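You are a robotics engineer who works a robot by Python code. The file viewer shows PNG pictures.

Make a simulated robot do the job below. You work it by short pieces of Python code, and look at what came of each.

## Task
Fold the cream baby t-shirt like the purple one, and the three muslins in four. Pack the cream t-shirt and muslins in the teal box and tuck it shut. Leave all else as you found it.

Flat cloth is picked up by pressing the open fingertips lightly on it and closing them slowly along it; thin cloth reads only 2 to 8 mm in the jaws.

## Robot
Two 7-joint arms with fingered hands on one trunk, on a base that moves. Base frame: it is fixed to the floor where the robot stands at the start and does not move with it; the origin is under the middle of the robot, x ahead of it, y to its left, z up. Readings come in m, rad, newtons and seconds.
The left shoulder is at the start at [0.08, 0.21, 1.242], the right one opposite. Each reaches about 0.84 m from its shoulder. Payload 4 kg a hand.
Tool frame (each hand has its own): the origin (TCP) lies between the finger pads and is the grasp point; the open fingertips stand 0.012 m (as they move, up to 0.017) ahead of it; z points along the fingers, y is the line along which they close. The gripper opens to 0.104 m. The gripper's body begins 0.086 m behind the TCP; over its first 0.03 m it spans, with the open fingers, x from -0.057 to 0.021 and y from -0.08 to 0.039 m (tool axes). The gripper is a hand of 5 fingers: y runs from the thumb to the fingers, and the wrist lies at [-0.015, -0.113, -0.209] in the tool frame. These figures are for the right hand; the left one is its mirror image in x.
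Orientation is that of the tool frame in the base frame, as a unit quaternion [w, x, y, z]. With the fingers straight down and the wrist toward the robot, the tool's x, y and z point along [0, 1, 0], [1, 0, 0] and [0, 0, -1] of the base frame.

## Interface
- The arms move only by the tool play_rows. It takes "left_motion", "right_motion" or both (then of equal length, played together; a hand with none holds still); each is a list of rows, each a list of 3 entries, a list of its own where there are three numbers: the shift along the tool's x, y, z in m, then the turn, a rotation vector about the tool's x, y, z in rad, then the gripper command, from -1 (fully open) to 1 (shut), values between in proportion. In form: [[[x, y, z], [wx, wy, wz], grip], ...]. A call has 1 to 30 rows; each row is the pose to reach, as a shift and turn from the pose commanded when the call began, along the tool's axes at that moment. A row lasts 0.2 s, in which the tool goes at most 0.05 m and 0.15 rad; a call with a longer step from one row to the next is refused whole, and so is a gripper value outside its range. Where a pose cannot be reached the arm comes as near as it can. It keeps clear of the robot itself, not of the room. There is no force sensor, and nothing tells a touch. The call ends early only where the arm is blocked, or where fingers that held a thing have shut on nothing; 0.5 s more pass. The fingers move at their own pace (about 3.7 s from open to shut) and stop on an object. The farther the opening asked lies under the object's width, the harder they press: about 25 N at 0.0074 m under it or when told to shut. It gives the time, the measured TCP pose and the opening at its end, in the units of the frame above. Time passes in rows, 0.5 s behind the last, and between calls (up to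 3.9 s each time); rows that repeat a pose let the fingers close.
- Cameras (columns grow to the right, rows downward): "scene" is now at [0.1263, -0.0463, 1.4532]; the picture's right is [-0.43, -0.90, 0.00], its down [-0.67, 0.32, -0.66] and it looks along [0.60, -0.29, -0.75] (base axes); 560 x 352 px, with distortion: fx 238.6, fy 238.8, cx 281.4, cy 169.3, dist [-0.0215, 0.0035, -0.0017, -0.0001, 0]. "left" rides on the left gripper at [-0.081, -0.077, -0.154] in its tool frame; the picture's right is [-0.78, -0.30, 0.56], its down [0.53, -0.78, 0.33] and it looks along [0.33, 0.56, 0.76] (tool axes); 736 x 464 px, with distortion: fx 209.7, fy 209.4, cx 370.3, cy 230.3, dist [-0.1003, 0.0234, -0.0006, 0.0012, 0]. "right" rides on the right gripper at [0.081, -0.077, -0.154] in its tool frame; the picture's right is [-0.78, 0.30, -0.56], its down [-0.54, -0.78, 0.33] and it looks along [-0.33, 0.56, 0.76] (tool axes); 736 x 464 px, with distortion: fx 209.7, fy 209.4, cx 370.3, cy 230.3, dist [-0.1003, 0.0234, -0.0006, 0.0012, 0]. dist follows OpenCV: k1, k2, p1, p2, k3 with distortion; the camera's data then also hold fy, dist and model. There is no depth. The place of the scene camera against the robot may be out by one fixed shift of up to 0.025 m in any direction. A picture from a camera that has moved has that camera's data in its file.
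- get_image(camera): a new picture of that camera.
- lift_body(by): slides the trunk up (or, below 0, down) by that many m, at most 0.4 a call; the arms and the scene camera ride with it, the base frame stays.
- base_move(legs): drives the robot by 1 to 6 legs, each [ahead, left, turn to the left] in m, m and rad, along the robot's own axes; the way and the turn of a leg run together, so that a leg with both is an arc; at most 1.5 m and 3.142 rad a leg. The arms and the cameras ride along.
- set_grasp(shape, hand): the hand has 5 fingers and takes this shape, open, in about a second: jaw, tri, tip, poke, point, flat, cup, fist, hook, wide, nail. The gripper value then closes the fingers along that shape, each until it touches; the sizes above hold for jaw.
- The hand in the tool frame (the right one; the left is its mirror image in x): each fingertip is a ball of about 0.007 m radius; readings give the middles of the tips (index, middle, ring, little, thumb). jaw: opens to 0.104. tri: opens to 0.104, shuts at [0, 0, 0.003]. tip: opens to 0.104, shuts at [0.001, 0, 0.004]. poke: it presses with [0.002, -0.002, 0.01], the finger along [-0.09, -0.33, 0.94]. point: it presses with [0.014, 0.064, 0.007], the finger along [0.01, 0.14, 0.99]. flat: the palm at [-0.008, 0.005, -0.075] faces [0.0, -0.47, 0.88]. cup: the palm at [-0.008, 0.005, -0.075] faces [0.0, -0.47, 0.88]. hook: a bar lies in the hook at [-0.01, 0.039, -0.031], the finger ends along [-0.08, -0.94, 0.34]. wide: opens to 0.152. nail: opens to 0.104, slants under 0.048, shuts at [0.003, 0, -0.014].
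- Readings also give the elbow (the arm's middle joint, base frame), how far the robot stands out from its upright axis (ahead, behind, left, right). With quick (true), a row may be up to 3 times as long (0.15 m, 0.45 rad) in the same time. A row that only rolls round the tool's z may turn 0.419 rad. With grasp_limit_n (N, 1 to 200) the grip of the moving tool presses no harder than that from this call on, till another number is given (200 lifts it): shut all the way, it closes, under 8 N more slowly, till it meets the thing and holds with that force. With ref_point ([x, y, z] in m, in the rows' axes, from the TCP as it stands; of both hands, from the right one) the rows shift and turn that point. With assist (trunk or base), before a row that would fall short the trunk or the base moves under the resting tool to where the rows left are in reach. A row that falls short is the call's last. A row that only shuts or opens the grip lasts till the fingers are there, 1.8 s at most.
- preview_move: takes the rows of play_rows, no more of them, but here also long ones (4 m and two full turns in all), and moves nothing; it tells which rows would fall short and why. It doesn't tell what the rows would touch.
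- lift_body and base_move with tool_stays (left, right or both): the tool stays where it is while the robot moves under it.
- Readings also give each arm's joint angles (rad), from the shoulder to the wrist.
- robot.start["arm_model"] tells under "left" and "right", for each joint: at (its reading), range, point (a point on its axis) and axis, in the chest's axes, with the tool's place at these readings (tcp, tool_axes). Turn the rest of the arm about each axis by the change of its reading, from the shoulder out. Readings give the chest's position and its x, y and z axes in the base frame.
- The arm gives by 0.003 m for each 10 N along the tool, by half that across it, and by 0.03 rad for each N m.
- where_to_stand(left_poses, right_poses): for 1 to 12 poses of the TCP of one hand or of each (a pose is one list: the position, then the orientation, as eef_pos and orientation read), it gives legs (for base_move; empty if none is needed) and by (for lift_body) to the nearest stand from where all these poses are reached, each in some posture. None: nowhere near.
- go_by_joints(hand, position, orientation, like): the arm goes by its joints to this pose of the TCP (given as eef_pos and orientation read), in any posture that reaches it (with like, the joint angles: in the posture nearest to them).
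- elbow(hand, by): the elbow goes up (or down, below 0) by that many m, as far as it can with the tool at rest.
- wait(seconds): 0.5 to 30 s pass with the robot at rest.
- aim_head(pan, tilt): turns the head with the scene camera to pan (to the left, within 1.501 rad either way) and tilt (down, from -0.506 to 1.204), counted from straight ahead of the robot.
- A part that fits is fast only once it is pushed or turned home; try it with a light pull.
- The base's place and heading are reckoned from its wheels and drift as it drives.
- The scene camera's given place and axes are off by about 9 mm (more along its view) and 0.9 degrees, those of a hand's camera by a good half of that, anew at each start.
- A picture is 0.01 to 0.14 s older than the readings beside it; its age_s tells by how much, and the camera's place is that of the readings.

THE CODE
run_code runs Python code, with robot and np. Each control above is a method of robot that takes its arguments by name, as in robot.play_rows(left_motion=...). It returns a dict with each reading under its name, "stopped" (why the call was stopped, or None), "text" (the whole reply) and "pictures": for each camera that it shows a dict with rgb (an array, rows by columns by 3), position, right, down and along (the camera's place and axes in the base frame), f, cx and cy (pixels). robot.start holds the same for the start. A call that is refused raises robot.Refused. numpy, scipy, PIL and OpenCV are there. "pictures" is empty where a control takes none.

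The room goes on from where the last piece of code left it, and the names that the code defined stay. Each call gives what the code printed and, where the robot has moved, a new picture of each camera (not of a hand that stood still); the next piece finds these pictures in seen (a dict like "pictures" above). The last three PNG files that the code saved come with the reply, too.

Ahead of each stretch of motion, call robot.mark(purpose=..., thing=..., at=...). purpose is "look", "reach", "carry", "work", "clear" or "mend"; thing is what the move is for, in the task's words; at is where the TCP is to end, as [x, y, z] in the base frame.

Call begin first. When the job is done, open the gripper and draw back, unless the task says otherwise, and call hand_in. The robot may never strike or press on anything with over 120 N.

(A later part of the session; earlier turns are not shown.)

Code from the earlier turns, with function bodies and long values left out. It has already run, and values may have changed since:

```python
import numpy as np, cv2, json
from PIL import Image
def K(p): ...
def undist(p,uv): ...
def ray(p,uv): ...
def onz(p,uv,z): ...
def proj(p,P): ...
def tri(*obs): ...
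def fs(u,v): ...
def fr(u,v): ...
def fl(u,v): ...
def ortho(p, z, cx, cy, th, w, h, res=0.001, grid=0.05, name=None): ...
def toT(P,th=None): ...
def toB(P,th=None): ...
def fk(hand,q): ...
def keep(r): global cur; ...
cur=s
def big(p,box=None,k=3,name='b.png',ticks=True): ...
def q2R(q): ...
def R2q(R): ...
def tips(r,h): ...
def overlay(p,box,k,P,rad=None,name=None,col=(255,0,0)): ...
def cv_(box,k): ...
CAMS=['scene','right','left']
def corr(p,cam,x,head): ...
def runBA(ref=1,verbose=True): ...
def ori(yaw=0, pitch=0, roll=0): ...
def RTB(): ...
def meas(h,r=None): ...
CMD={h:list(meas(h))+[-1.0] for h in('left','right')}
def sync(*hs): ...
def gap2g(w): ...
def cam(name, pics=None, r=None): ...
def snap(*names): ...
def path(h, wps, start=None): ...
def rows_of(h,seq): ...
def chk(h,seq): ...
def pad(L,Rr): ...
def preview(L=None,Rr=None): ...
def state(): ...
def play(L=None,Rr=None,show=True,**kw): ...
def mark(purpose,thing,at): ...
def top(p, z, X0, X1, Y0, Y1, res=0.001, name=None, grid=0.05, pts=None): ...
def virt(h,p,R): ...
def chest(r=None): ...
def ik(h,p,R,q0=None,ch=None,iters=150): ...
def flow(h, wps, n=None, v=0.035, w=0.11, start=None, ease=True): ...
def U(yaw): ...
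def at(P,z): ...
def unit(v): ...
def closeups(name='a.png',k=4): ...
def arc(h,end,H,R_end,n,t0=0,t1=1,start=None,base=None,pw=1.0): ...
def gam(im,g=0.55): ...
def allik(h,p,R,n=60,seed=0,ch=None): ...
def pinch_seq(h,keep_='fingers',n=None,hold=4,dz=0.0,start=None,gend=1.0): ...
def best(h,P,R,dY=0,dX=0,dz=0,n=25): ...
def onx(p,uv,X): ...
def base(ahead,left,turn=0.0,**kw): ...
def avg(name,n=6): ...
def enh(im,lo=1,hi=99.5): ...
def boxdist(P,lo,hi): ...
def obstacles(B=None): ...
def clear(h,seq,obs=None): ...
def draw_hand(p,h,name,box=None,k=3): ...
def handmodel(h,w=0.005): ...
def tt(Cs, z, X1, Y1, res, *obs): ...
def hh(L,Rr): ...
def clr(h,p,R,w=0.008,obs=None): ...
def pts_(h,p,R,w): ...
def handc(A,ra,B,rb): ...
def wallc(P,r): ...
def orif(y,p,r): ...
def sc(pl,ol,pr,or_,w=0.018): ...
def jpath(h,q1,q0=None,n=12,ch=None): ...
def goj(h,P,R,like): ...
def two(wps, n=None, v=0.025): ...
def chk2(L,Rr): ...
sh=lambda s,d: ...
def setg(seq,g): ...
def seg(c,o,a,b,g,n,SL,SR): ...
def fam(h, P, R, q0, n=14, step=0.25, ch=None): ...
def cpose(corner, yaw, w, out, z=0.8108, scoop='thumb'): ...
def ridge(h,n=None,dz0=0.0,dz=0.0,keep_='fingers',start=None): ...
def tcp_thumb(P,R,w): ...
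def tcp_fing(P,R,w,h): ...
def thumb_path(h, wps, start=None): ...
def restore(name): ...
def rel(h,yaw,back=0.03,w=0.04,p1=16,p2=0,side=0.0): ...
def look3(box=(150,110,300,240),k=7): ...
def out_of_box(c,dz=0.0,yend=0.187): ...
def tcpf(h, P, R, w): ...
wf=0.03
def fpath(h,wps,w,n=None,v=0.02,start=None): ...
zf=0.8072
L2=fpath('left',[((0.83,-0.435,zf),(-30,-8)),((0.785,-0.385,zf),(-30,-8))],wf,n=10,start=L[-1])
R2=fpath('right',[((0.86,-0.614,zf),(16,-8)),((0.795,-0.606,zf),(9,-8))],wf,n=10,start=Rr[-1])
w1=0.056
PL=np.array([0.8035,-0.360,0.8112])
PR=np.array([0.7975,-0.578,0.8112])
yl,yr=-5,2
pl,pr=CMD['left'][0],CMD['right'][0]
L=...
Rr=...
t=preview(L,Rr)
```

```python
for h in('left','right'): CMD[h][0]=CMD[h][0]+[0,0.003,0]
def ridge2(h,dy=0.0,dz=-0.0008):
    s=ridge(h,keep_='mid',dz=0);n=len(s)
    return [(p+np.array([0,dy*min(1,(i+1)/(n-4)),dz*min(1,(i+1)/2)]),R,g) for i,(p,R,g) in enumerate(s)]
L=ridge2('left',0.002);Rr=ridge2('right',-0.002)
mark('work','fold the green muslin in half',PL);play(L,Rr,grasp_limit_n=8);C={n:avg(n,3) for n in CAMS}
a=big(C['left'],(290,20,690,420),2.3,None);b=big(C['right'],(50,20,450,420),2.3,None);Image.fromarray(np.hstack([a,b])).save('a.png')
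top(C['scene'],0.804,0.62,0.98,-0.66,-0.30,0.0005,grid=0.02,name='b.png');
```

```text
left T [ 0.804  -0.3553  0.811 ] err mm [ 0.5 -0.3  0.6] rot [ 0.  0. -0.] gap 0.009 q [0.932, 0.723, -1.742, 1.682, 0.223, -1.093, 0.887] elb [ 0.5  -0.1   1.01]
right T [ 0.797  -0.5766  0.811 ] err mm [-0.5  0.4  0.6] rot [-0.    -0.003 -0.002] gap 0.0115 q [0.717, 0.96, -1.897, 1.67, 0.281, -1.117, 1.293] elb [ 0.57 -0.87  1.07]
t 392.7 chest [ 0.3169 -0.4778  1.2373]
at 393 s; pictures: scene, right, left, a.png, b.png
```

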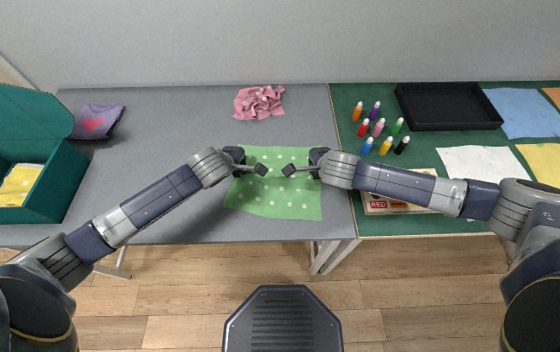

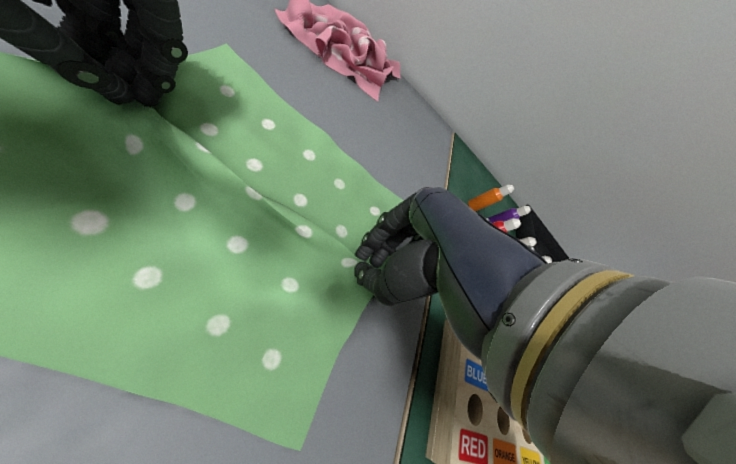

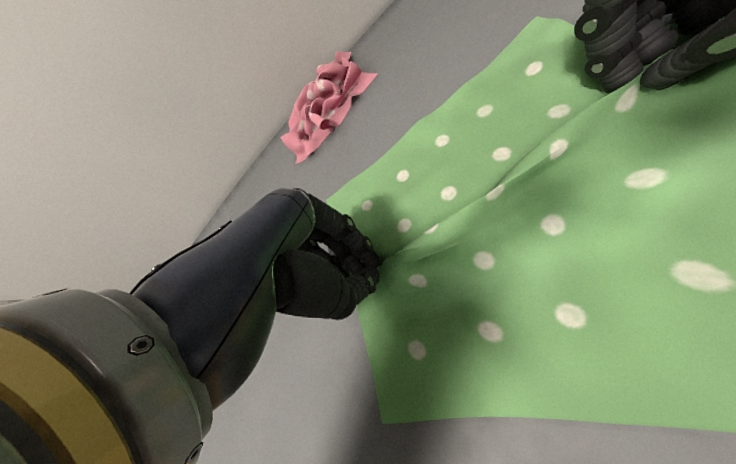

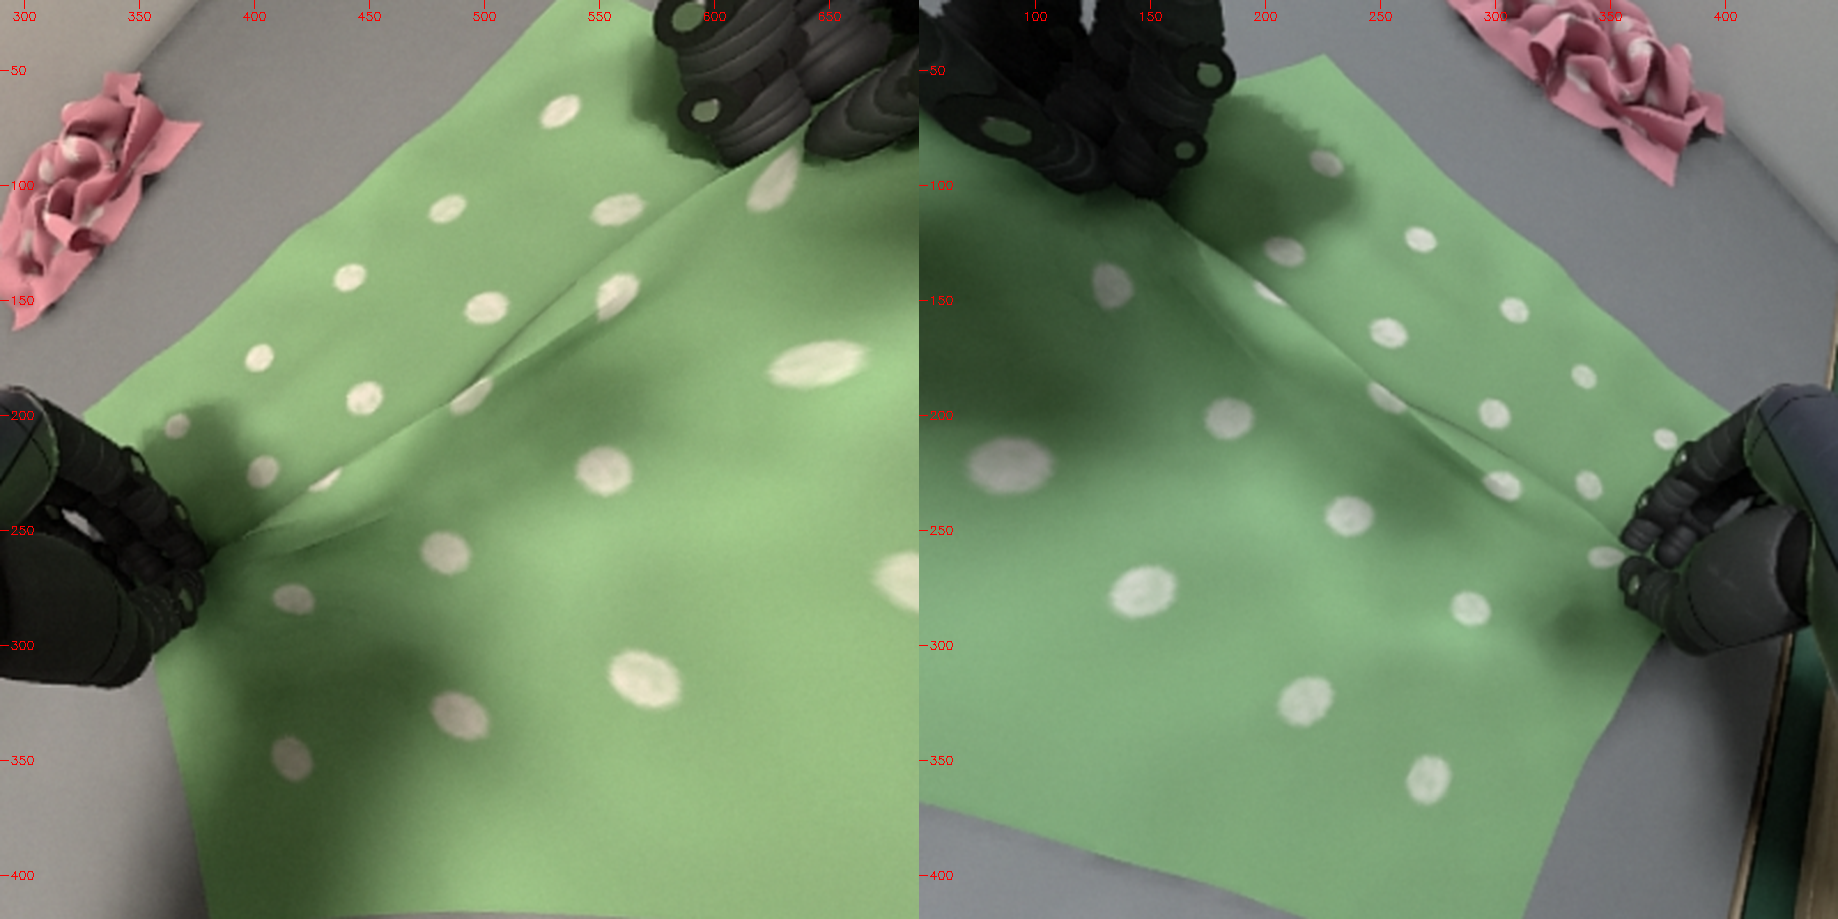

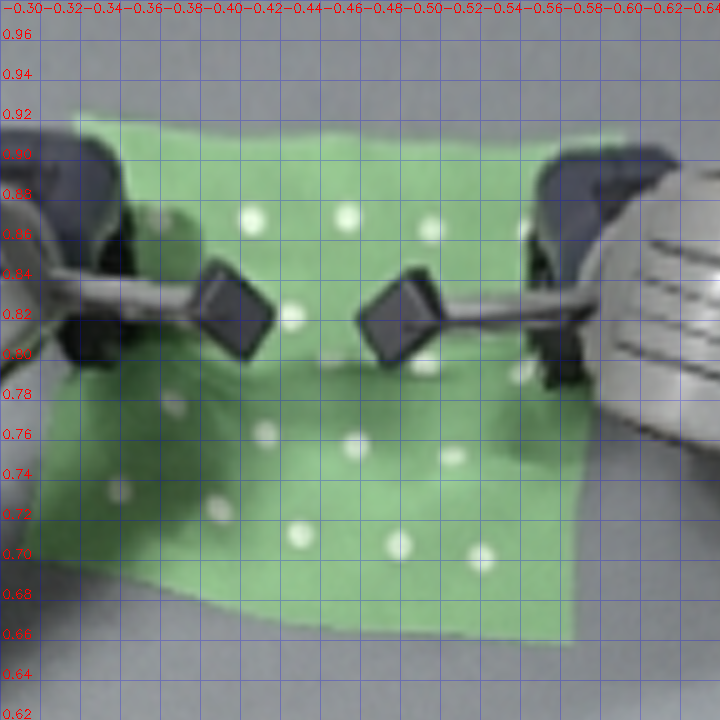

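```python
C={n:avg(n,6) for n in('left','right')}
a=gam(big(C['left'],(310,200,430,320),5,None));b=gam(big(C['right'],(70,20,190,140),5,None));c=gam(big(C['right'],(310,200,430,320),5,None));d=gam(big(C['left'],(560,10,680,130),5,None))
Image.fromarray(np.vstack([np.hstack([a,b]),np.hstack([c,d])])).save('a.png')
print(toT(tips(cur,'left'))[[0,1,4]],toT(tips(cur,'right'))[[0,1,4]])
Image.fromarray(np.hstack([top(C[n],0.804,0.62,0.98,-0.66,-0.30,0.0004,grid=0.02) for n in('left','right')])).save('b.png')
```

```text
[[ 0.8117 -0.3621  0.8093]
 [ 0.8157 -0.3455  0.8082]
 [ 0.8009 -0.3559  0.8109]] [[ 0.8046 -0.5703  0.8087]
 [ 0.8093 -0.5874  0.8079]
 [ 0.7923 -0.5759  0.8113]]
at 393 s; pictures: a.png, b.png
```

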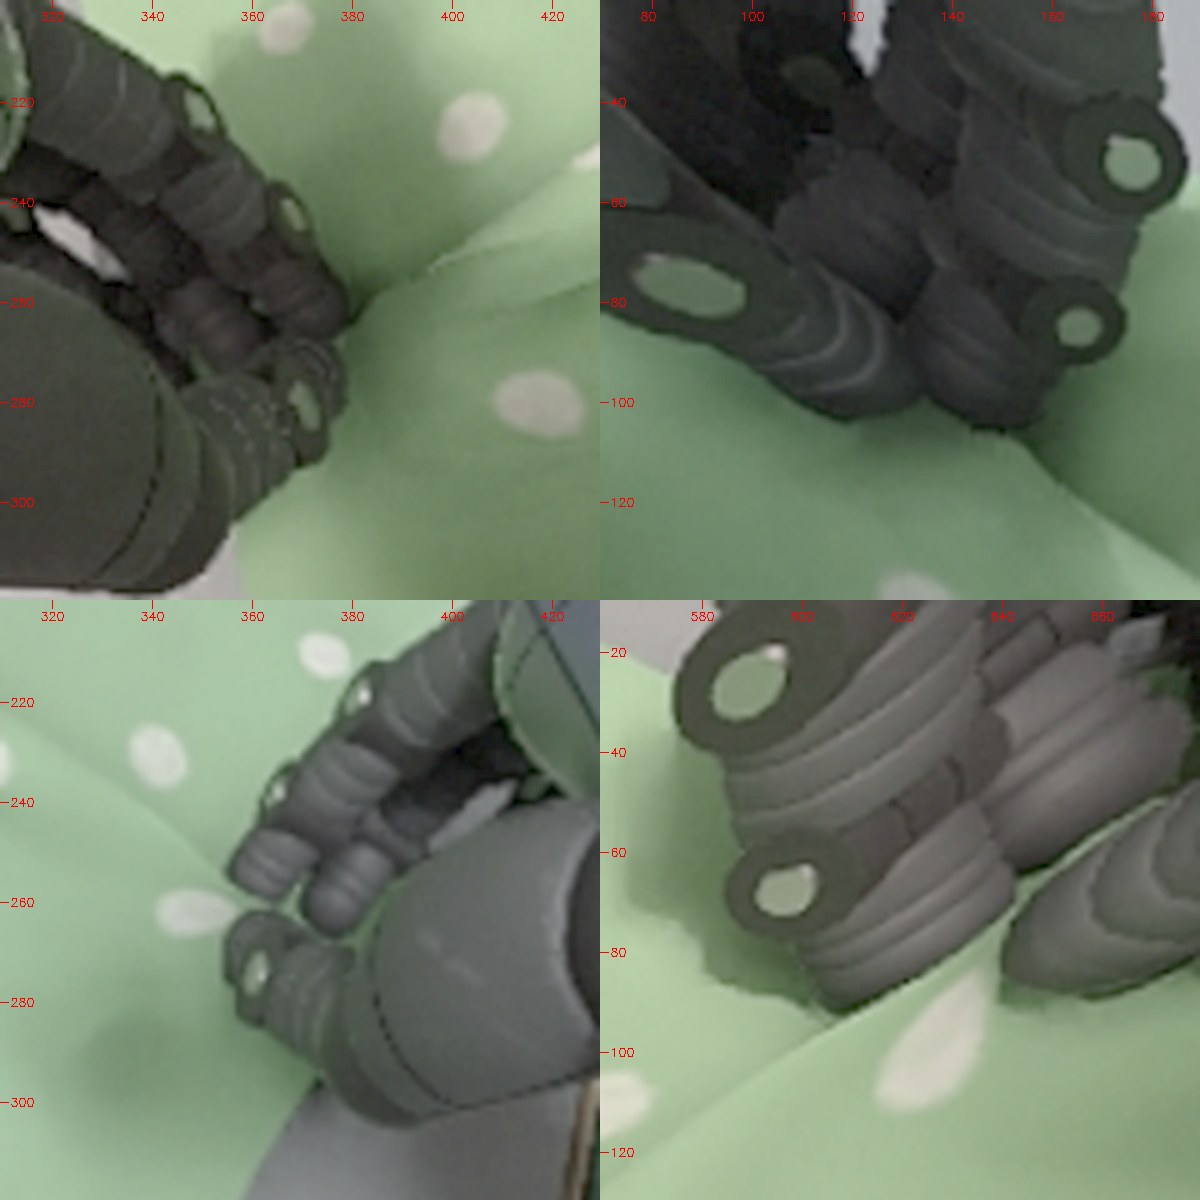

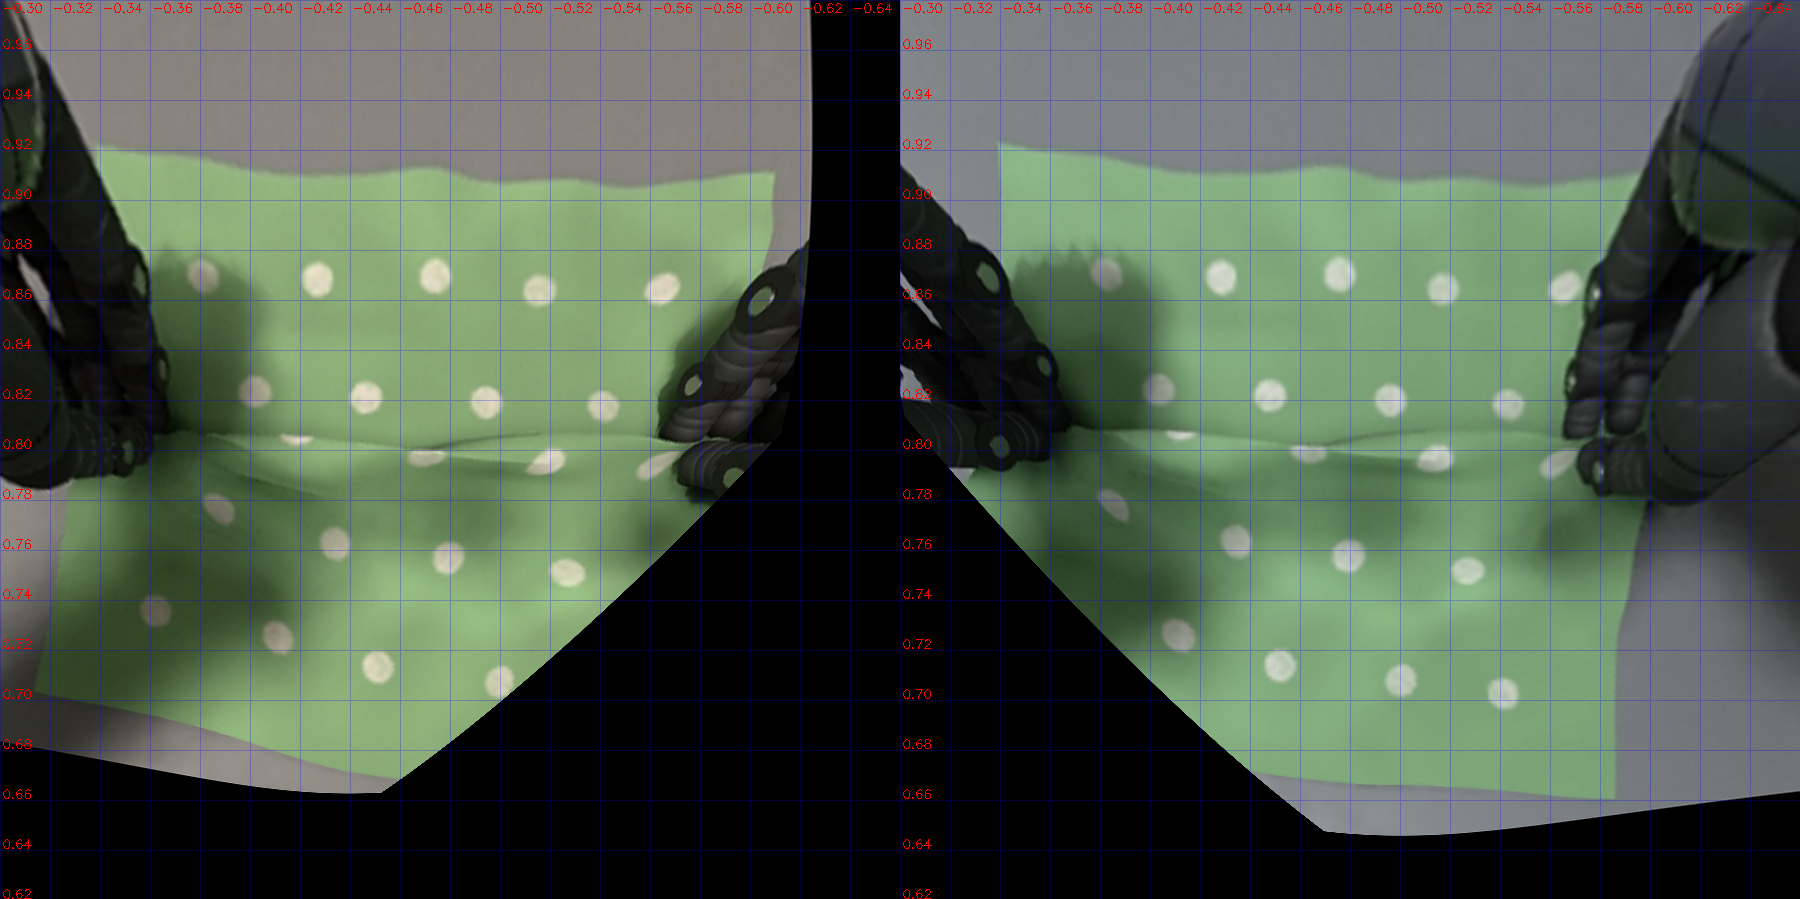

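```python
L=path('left',[(CMD['left'][0]+[0,-0.002,0.016],None,None,3)]);Rr=path('right',[(CMD['right'][0]+[0,0.002,0.016],None,None,3)])
mark('mend','green muslin: the pinches were shallow',L[-1][0]);play(L,Rr);C={n:avg(n,3) for n in CAMS}
a=gam(big(C['left'],(290,20,690,420),2.3,None));b=gam(big(C['right'],(50,20,450,420),2.3,None));Image.fromarray(np.hstack([a,b])).save('a.png')
```

```text
left T [ 0.8034 -0.3575  0.8263] err mm [-0.1 -0.5 -0.1] rot [0.002 0.001 0.002] gap 0.0003 q [0.918, 0.738, -1.717, 1.717, 0.244, -1.138, 0.883] elb [ 0.51 -0.09  1.02]
right T [ 0.7971 -0.5747  0.8259] err mm [-0.4  0.3 -0.5] rot [ 0.002 -0.003 -0.002] gap 0.0109 q [0.709, 0.99, -1.878, 1.7, 0.314, -1.148, 1.292] elb [ 0.57 -0.87  1.08]
t 393.9 chest [ 0.3175 -0.4778  1.2384]
at 394 s; pictures: scene, right, left, a.png
```

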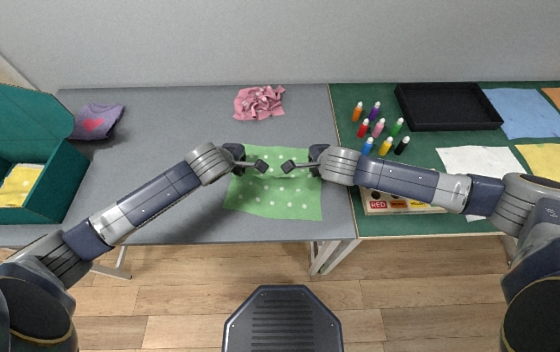

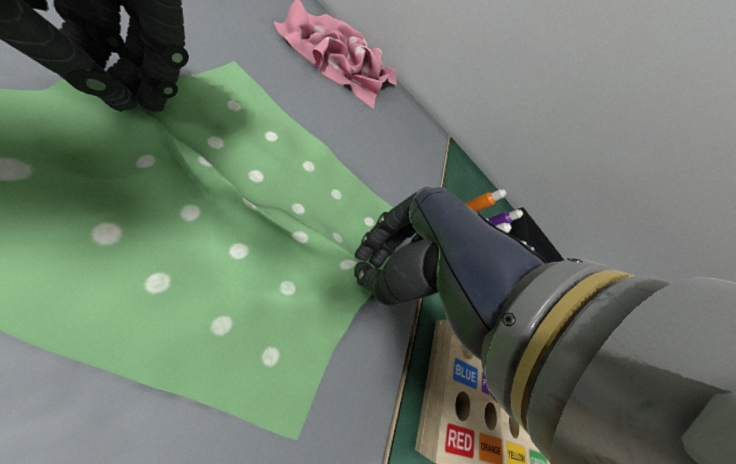

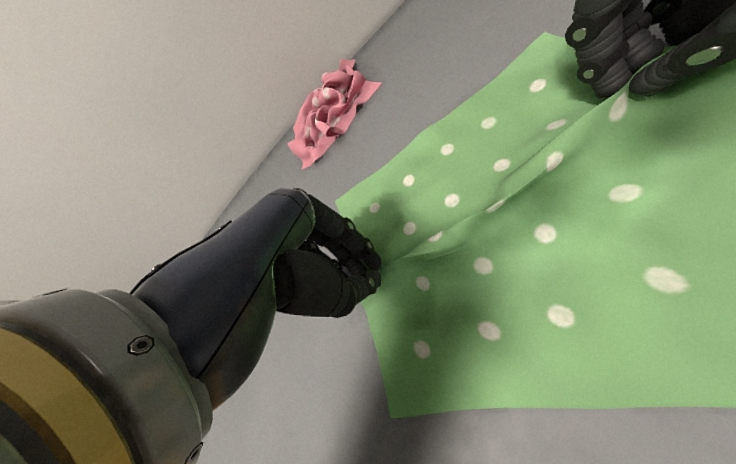

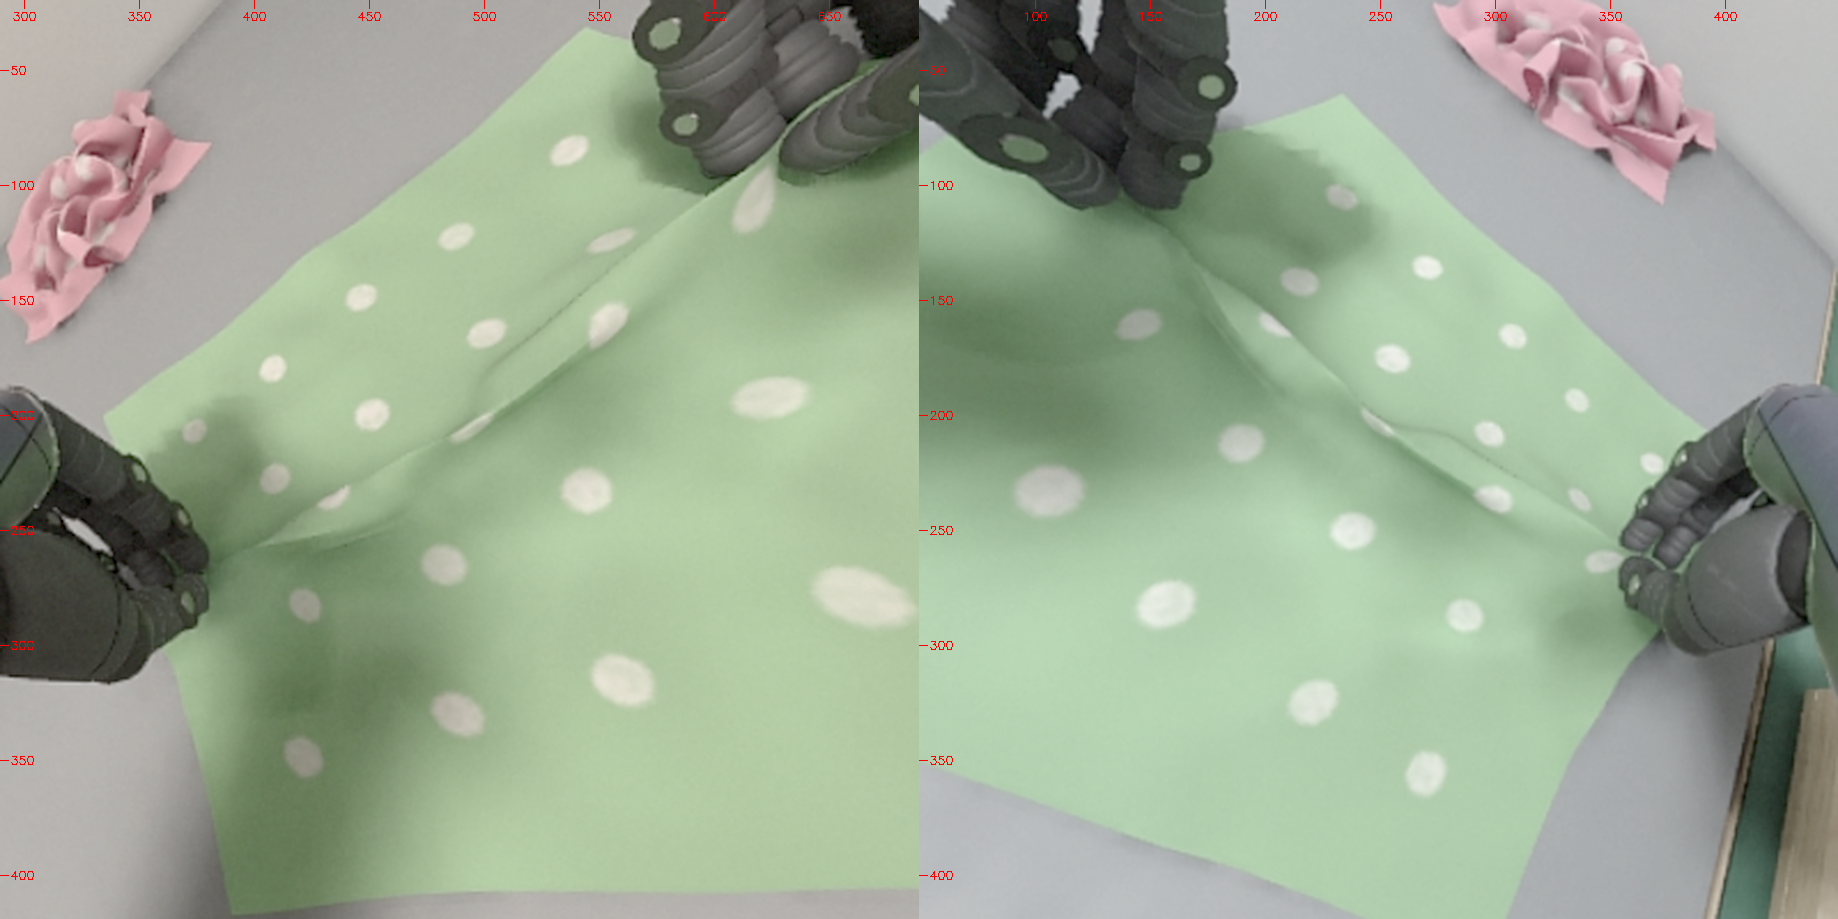

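```python
L=path('left',[(np.array([0.803,-0.357,0.836]),None,gap2g(0.04),6)])
Rr=path('right',[(np.array([0.7975,-0.575,0.817]),None,None,2),(np.array([0.790,-0.575,0.819]),None,gap2g(0.026),3),(np.array([0.787,-0.574,0.824]),None,gap2g(0.034),1)])
play(L,Rr);C={n:avg(n,4) for n in CAMS}
a=gam(big(C['left'],(290,20,690,420),2.3,None));b=gam(big(C['right'],(50,20,450,420),2.3,None));Image.fromarray(np.hstack([a,b])).save('a.png')
Image.fromarray(np.hstack([top(C[n],0.804,0.62,0.98,-0.66,-0.30,0.0004,grid=0.02) for n in('left','right')])).save('b.png')
```

```text
left T [ 0.8033 -0.3569  0.8361] err mm [0.3 0.1 0.1] rot [ 0.002  0.001 -0.   ] gap 0.0394 q [0.911, 0.763, -1.707, 1.742, 0.267, -1.162, 0.89] elb [ 0.51 -0.09  1.02]
right T [ 0.7867 -0.5741  0.8239] err mm [-0.3 -0.1 -0.1] rot [ 0.002 -0.003 -0.002] gap 0.0338 q [0.728, 0.972, -1.897, 1.731, 0.286, -1.166, 1.304] elb [ 0.57 -0.87  1.07]
t 395.6 chest [ 0.3175 -0.4778  1.2377]
at 396 s; pictures: scene, right, left, a.png, b.png
```

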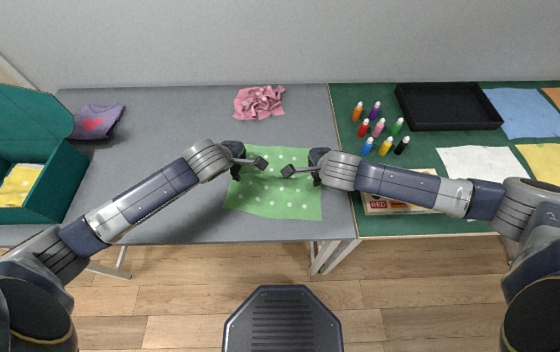

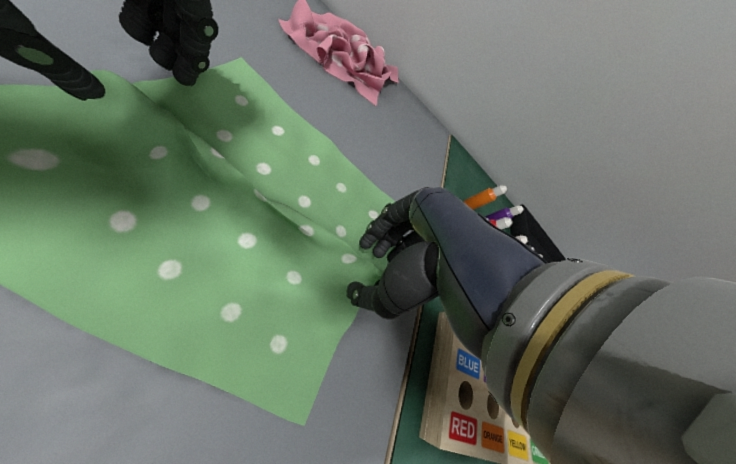

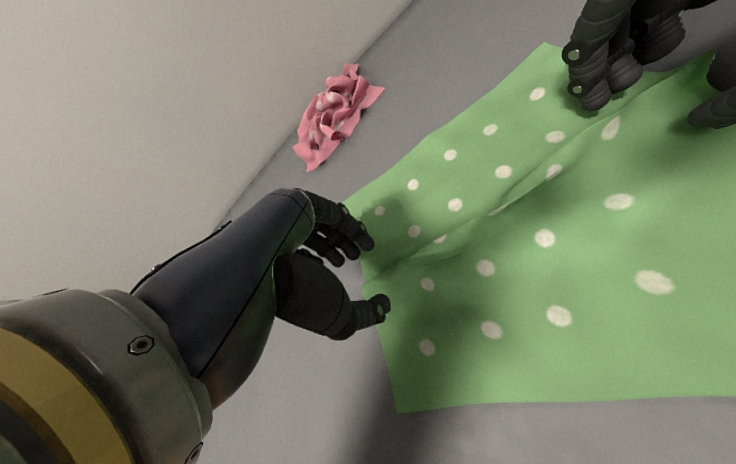

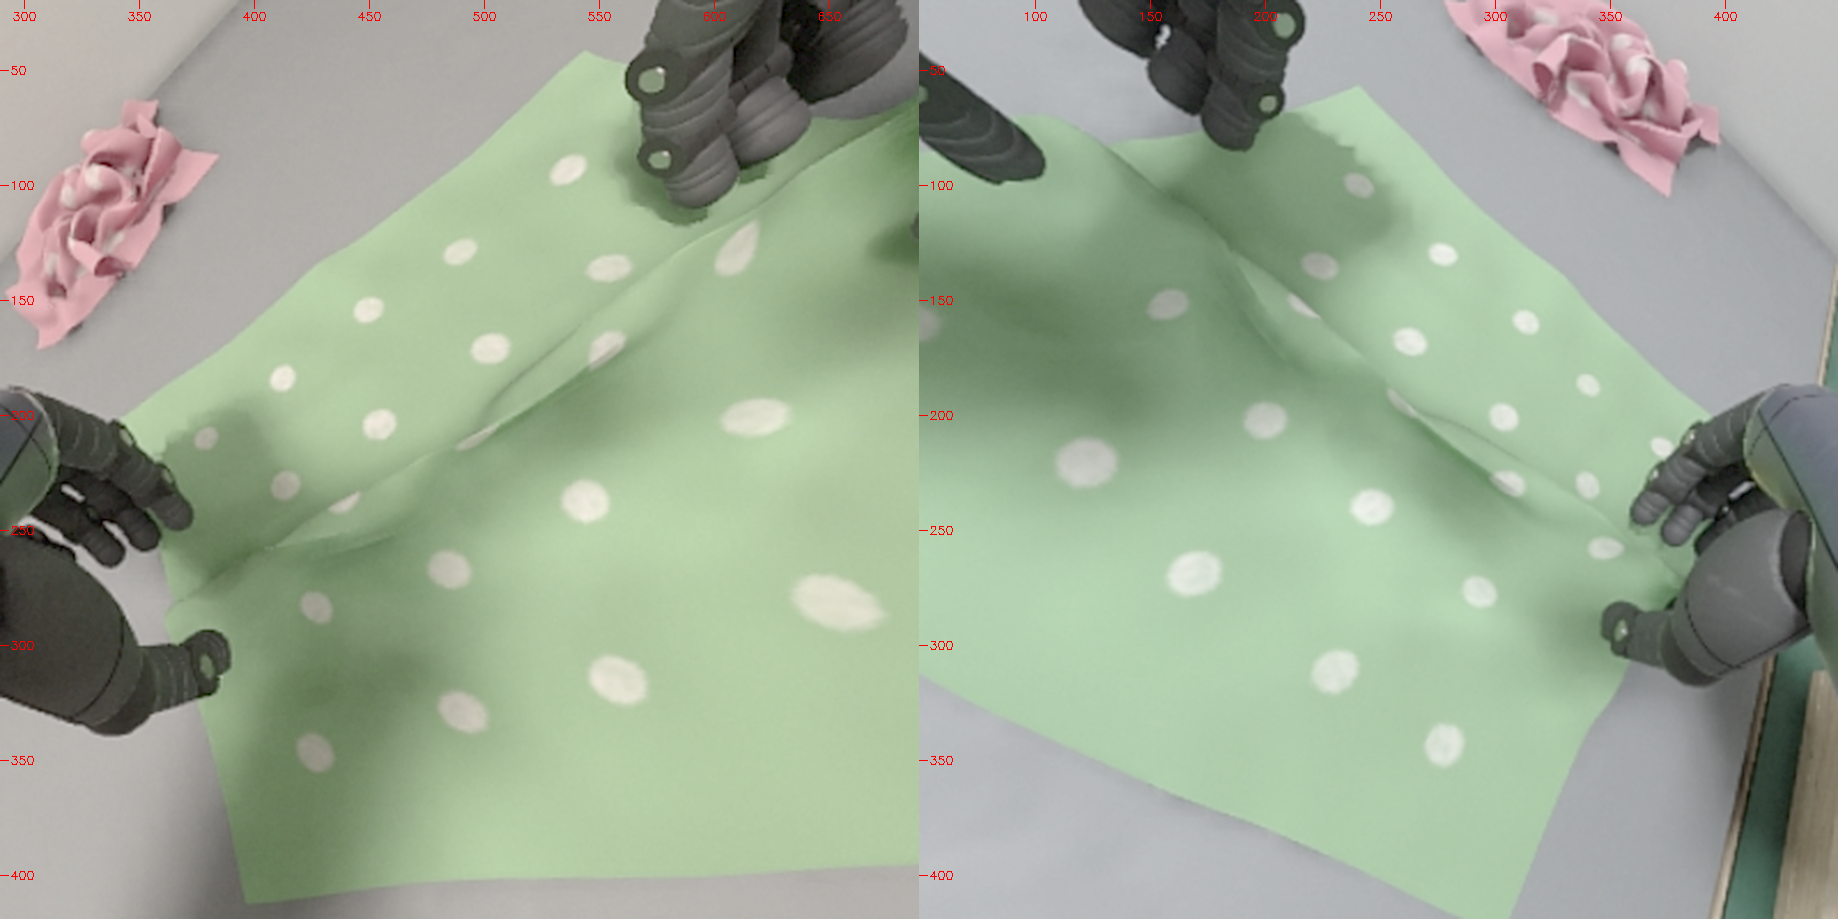

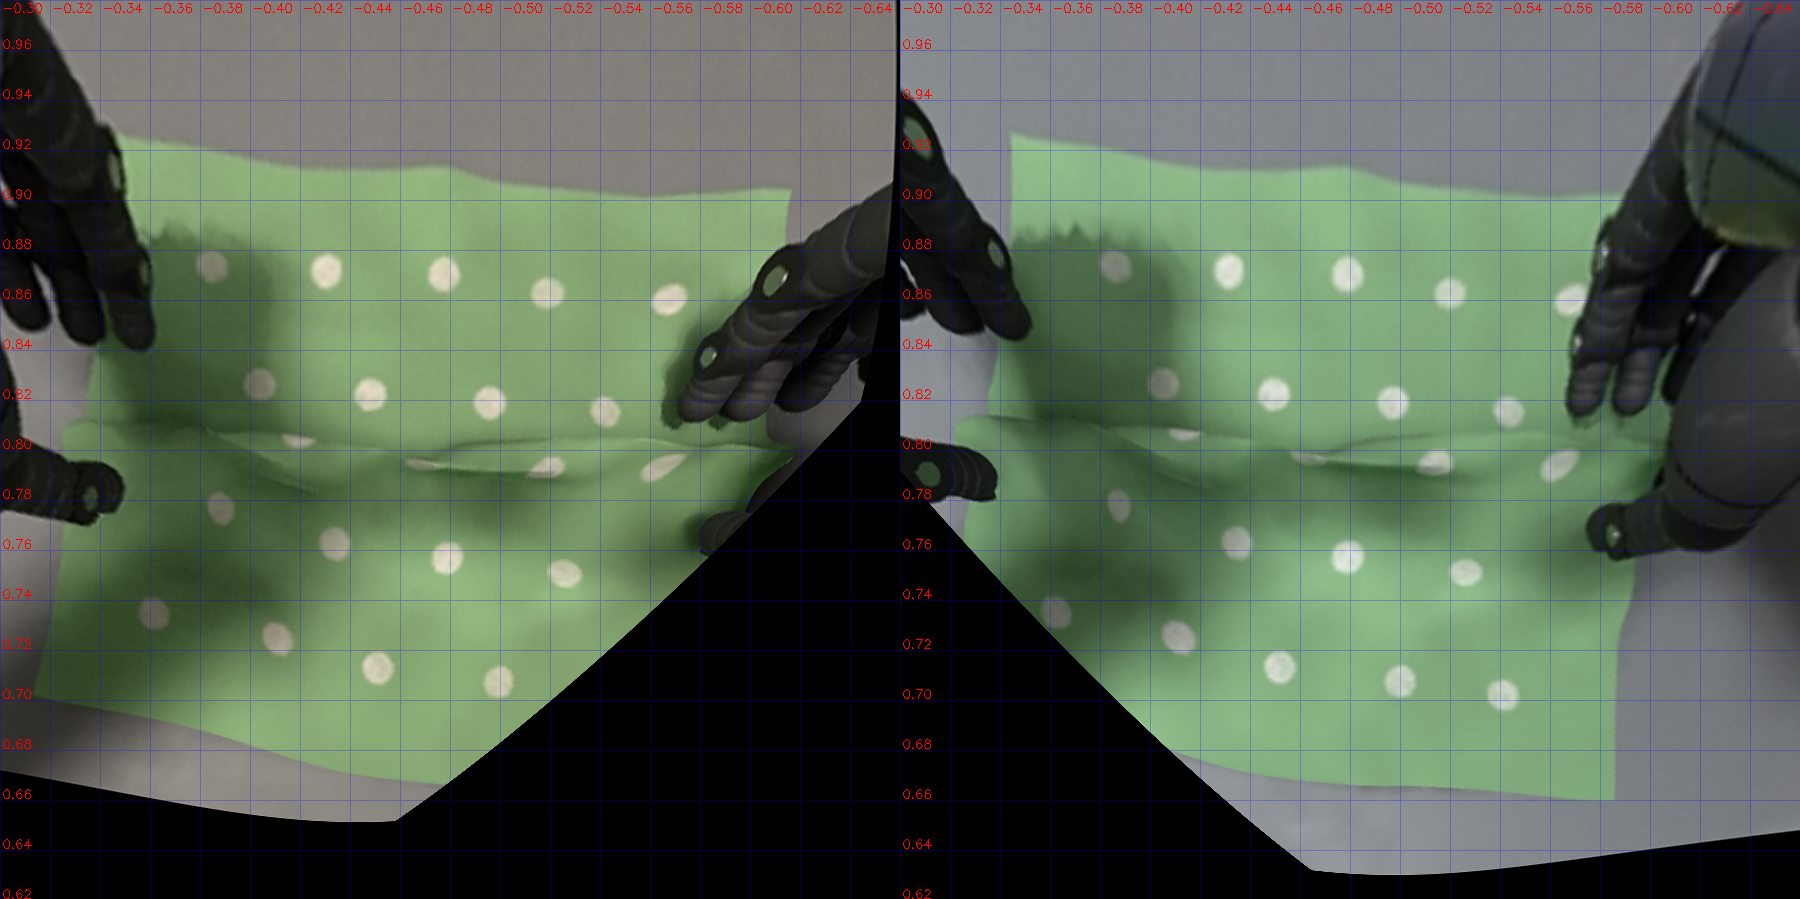

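```python
Rl=ori(-5,0.7)
L=path('left',[(np.array([0.798,-0.356,0.82]),Rl,gap2g(0.042),2),(np.array([0.798,-0.356,0.8096]),None,None,2),(np.array([0.795,-0.357,0.8092]),None,gap2g(0.088),10),(np.array([0.796,-0.357,0.824]),None,None,2),(np.array([0.80,-0.358,0.828]),None,gap2g(0.066),3)])
mark('mend','green muslin: pull the pleat out',L[-1][0]);play(L,None);C={n:avg(n,4) for n in CAMS}
a=gam(big(C['left'],(290,20,690,420),2.3,None));b=gam(big(C['right'],(50,20,450,420),2.3,None));Image.fromarray(np.hstack([a,b])).save('a.png')
Image.fromarray(np.hstack([top(C[n],0.804,0.62,0.98,-0.66,-0.30,0.0004,grid=0.02) for n in('left','right')])).save('b.png')
```

```text
left T [ 0.7998 -0.3586  0.8269] err mm [-0.2 -0.6 -1.1] rot [0.002 0.001 0.002] gap 0.0654 q [0.935, 0.735, -1.74, 1.737, 0.22, -1.136, 0.901] elb [ 0.5  -0.09  1.02]
right T [ 0.7864 -0.5741  0.8237] err mm [-0.6 -0.1 -0.3] rot [ 0.002 -0.003 -0.002] gap 0.0344 q [0.728, 0.972, -1.899, 1.73, 0.284, -1.164, 1.306] elb [ 0.57 -0.87  1.07]
t 401.2 chest [ 0.3174 -0.4778  1.2381]
at 401 s; pictures: scene, left, a.png, b.png
```

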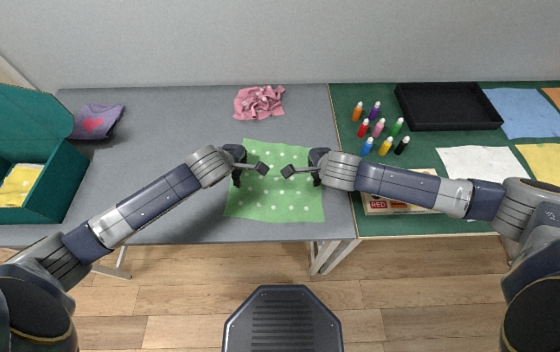

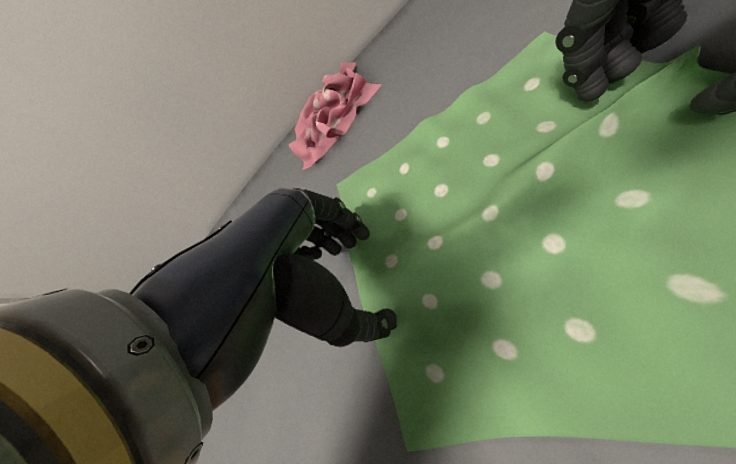

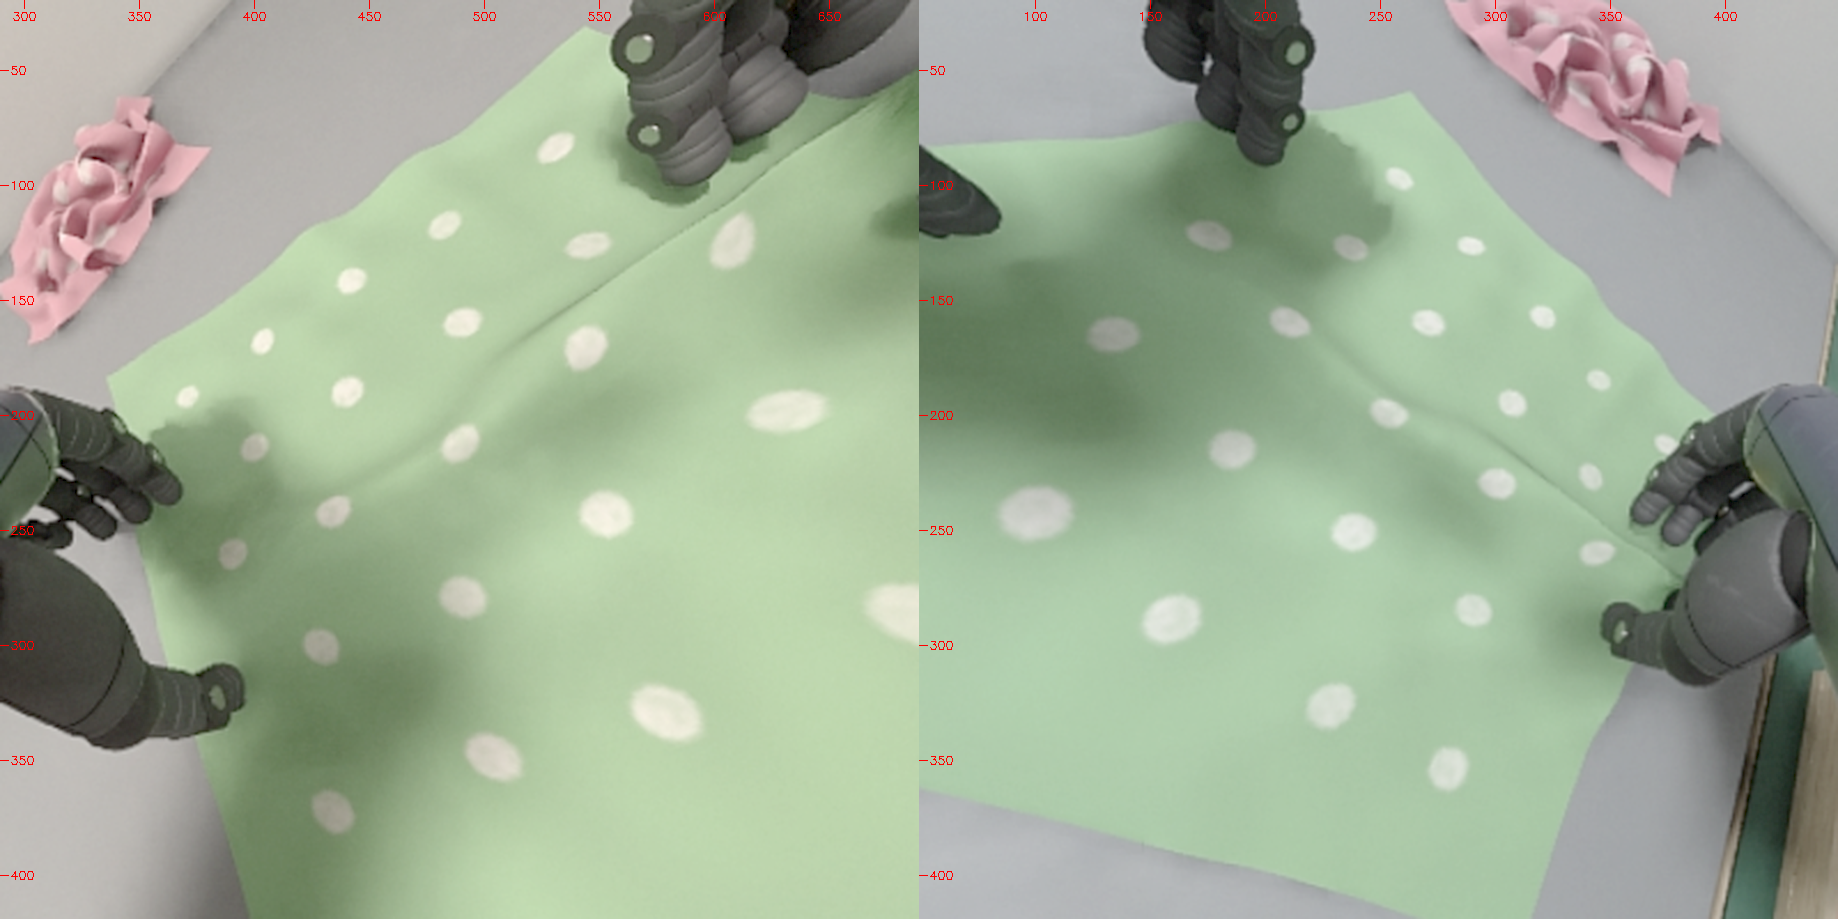

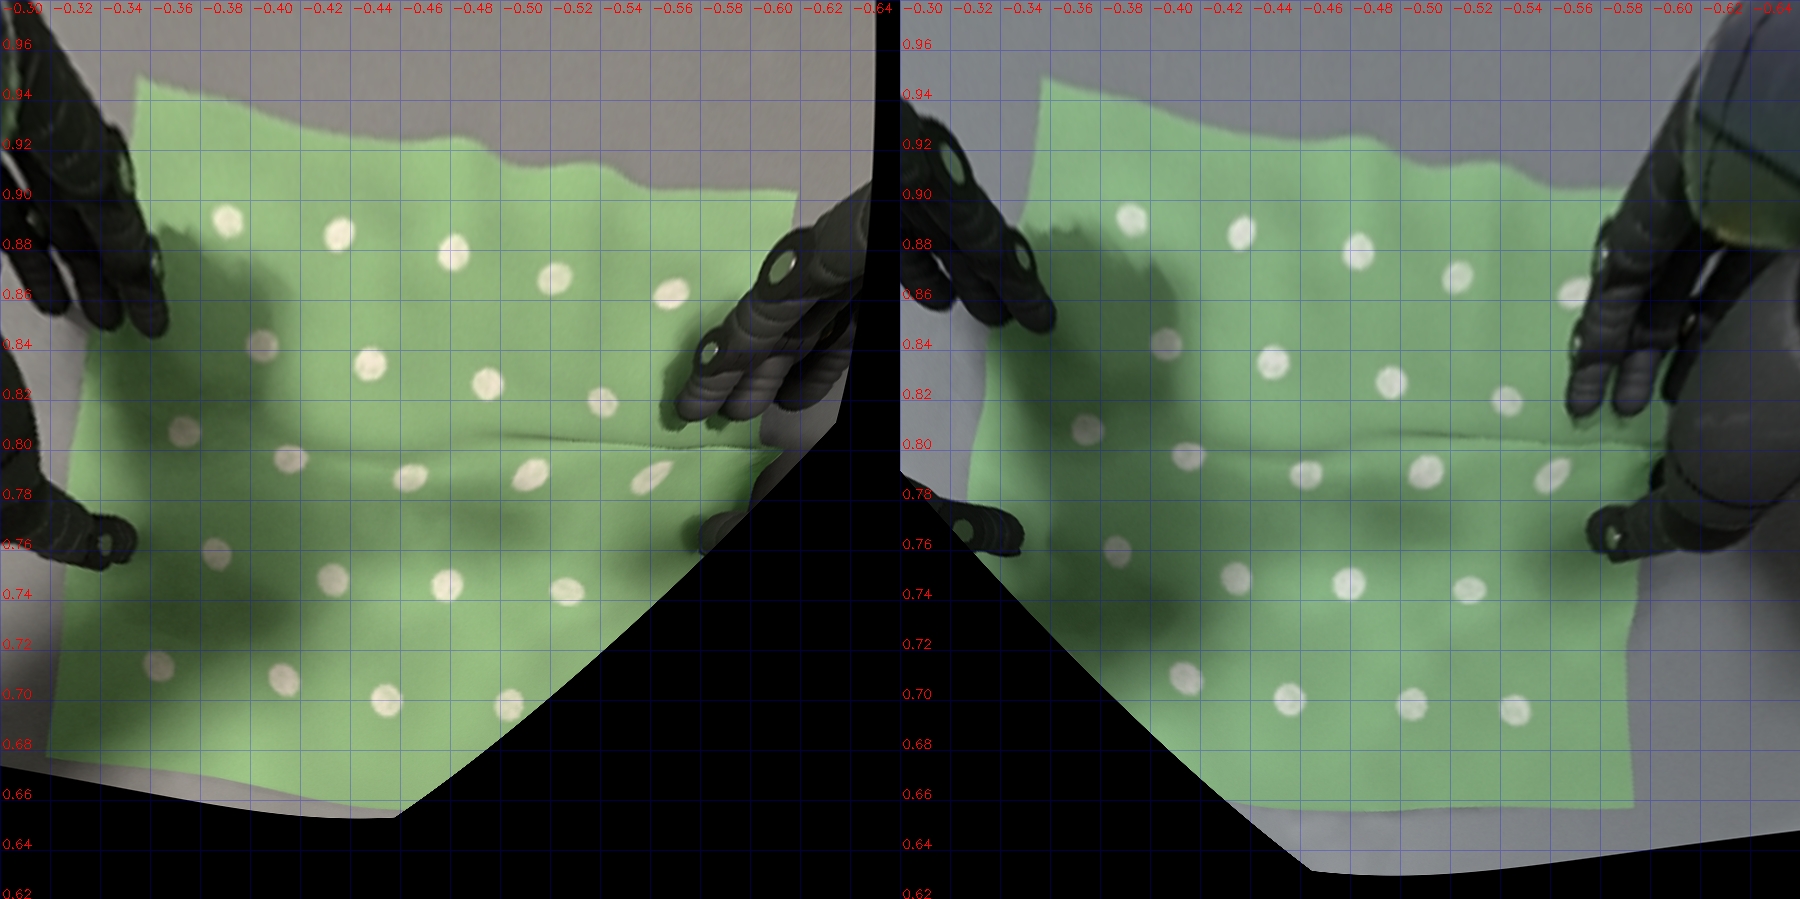

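```python
PL=np.array([0.8085,-0.359,0.8094]);PR=np.array([0.781,-0.574,0.8094])
L=path('left',[(PL+[-0.001,0,0.008],ori(-7,0.4),gap2g(0.064),2),(PL,None,None,2)])
Rr=path('right',[(PR+[0.001,0,0.011],ori(1,0.6),gap2g(0.046),2),(PR,None,None,2)])
print(hh(L,Rr));mark('work','fold the green muslin in half',PL);play(L,Rr)
print(toT(tips(cur,'left'))[[0,1,4]],toT(tips(cur,'right'))[[0,1,4]])
```

```text
(0.016, 0)
left T [ 0.8079 -0.3599  0.8119] err mm [-0.6 -0.9  2.5] rot [-0.002 -0.001 -0.   ] gap 0.0635 q [0.915, 0.735, -1.74, 1.665, 0.239, -1.061, 0.869] elb [ 0.51 -0.1   1.02]
right T [ 0.7799 -0.574   0.8121] err mm [-1.1  0.   2.7] rot [ 0.002 -0.001 -0.006] gap 0.0462 q [0.744, 0.932, -1.932, 1.721, 0.222, -1.157, 1.337] elb [ 0.56 -0.87  1.07]
t 402.5 chest [ 0.3161 -0.4778  1.2386]
[[ 0.8463 -0.3702  0.8074]
 [ 0.8479 -0.3536  0.808 ]
 [ 0.768  -0.3552  0.808 ]] [[ 0.81   -0.5677  0.8092]
 [ 0.8107 -0.5845  0.8081]
 [ 0.7505 -0.576   0.8101]]
at 403 s; pictures: scene, right, left
```

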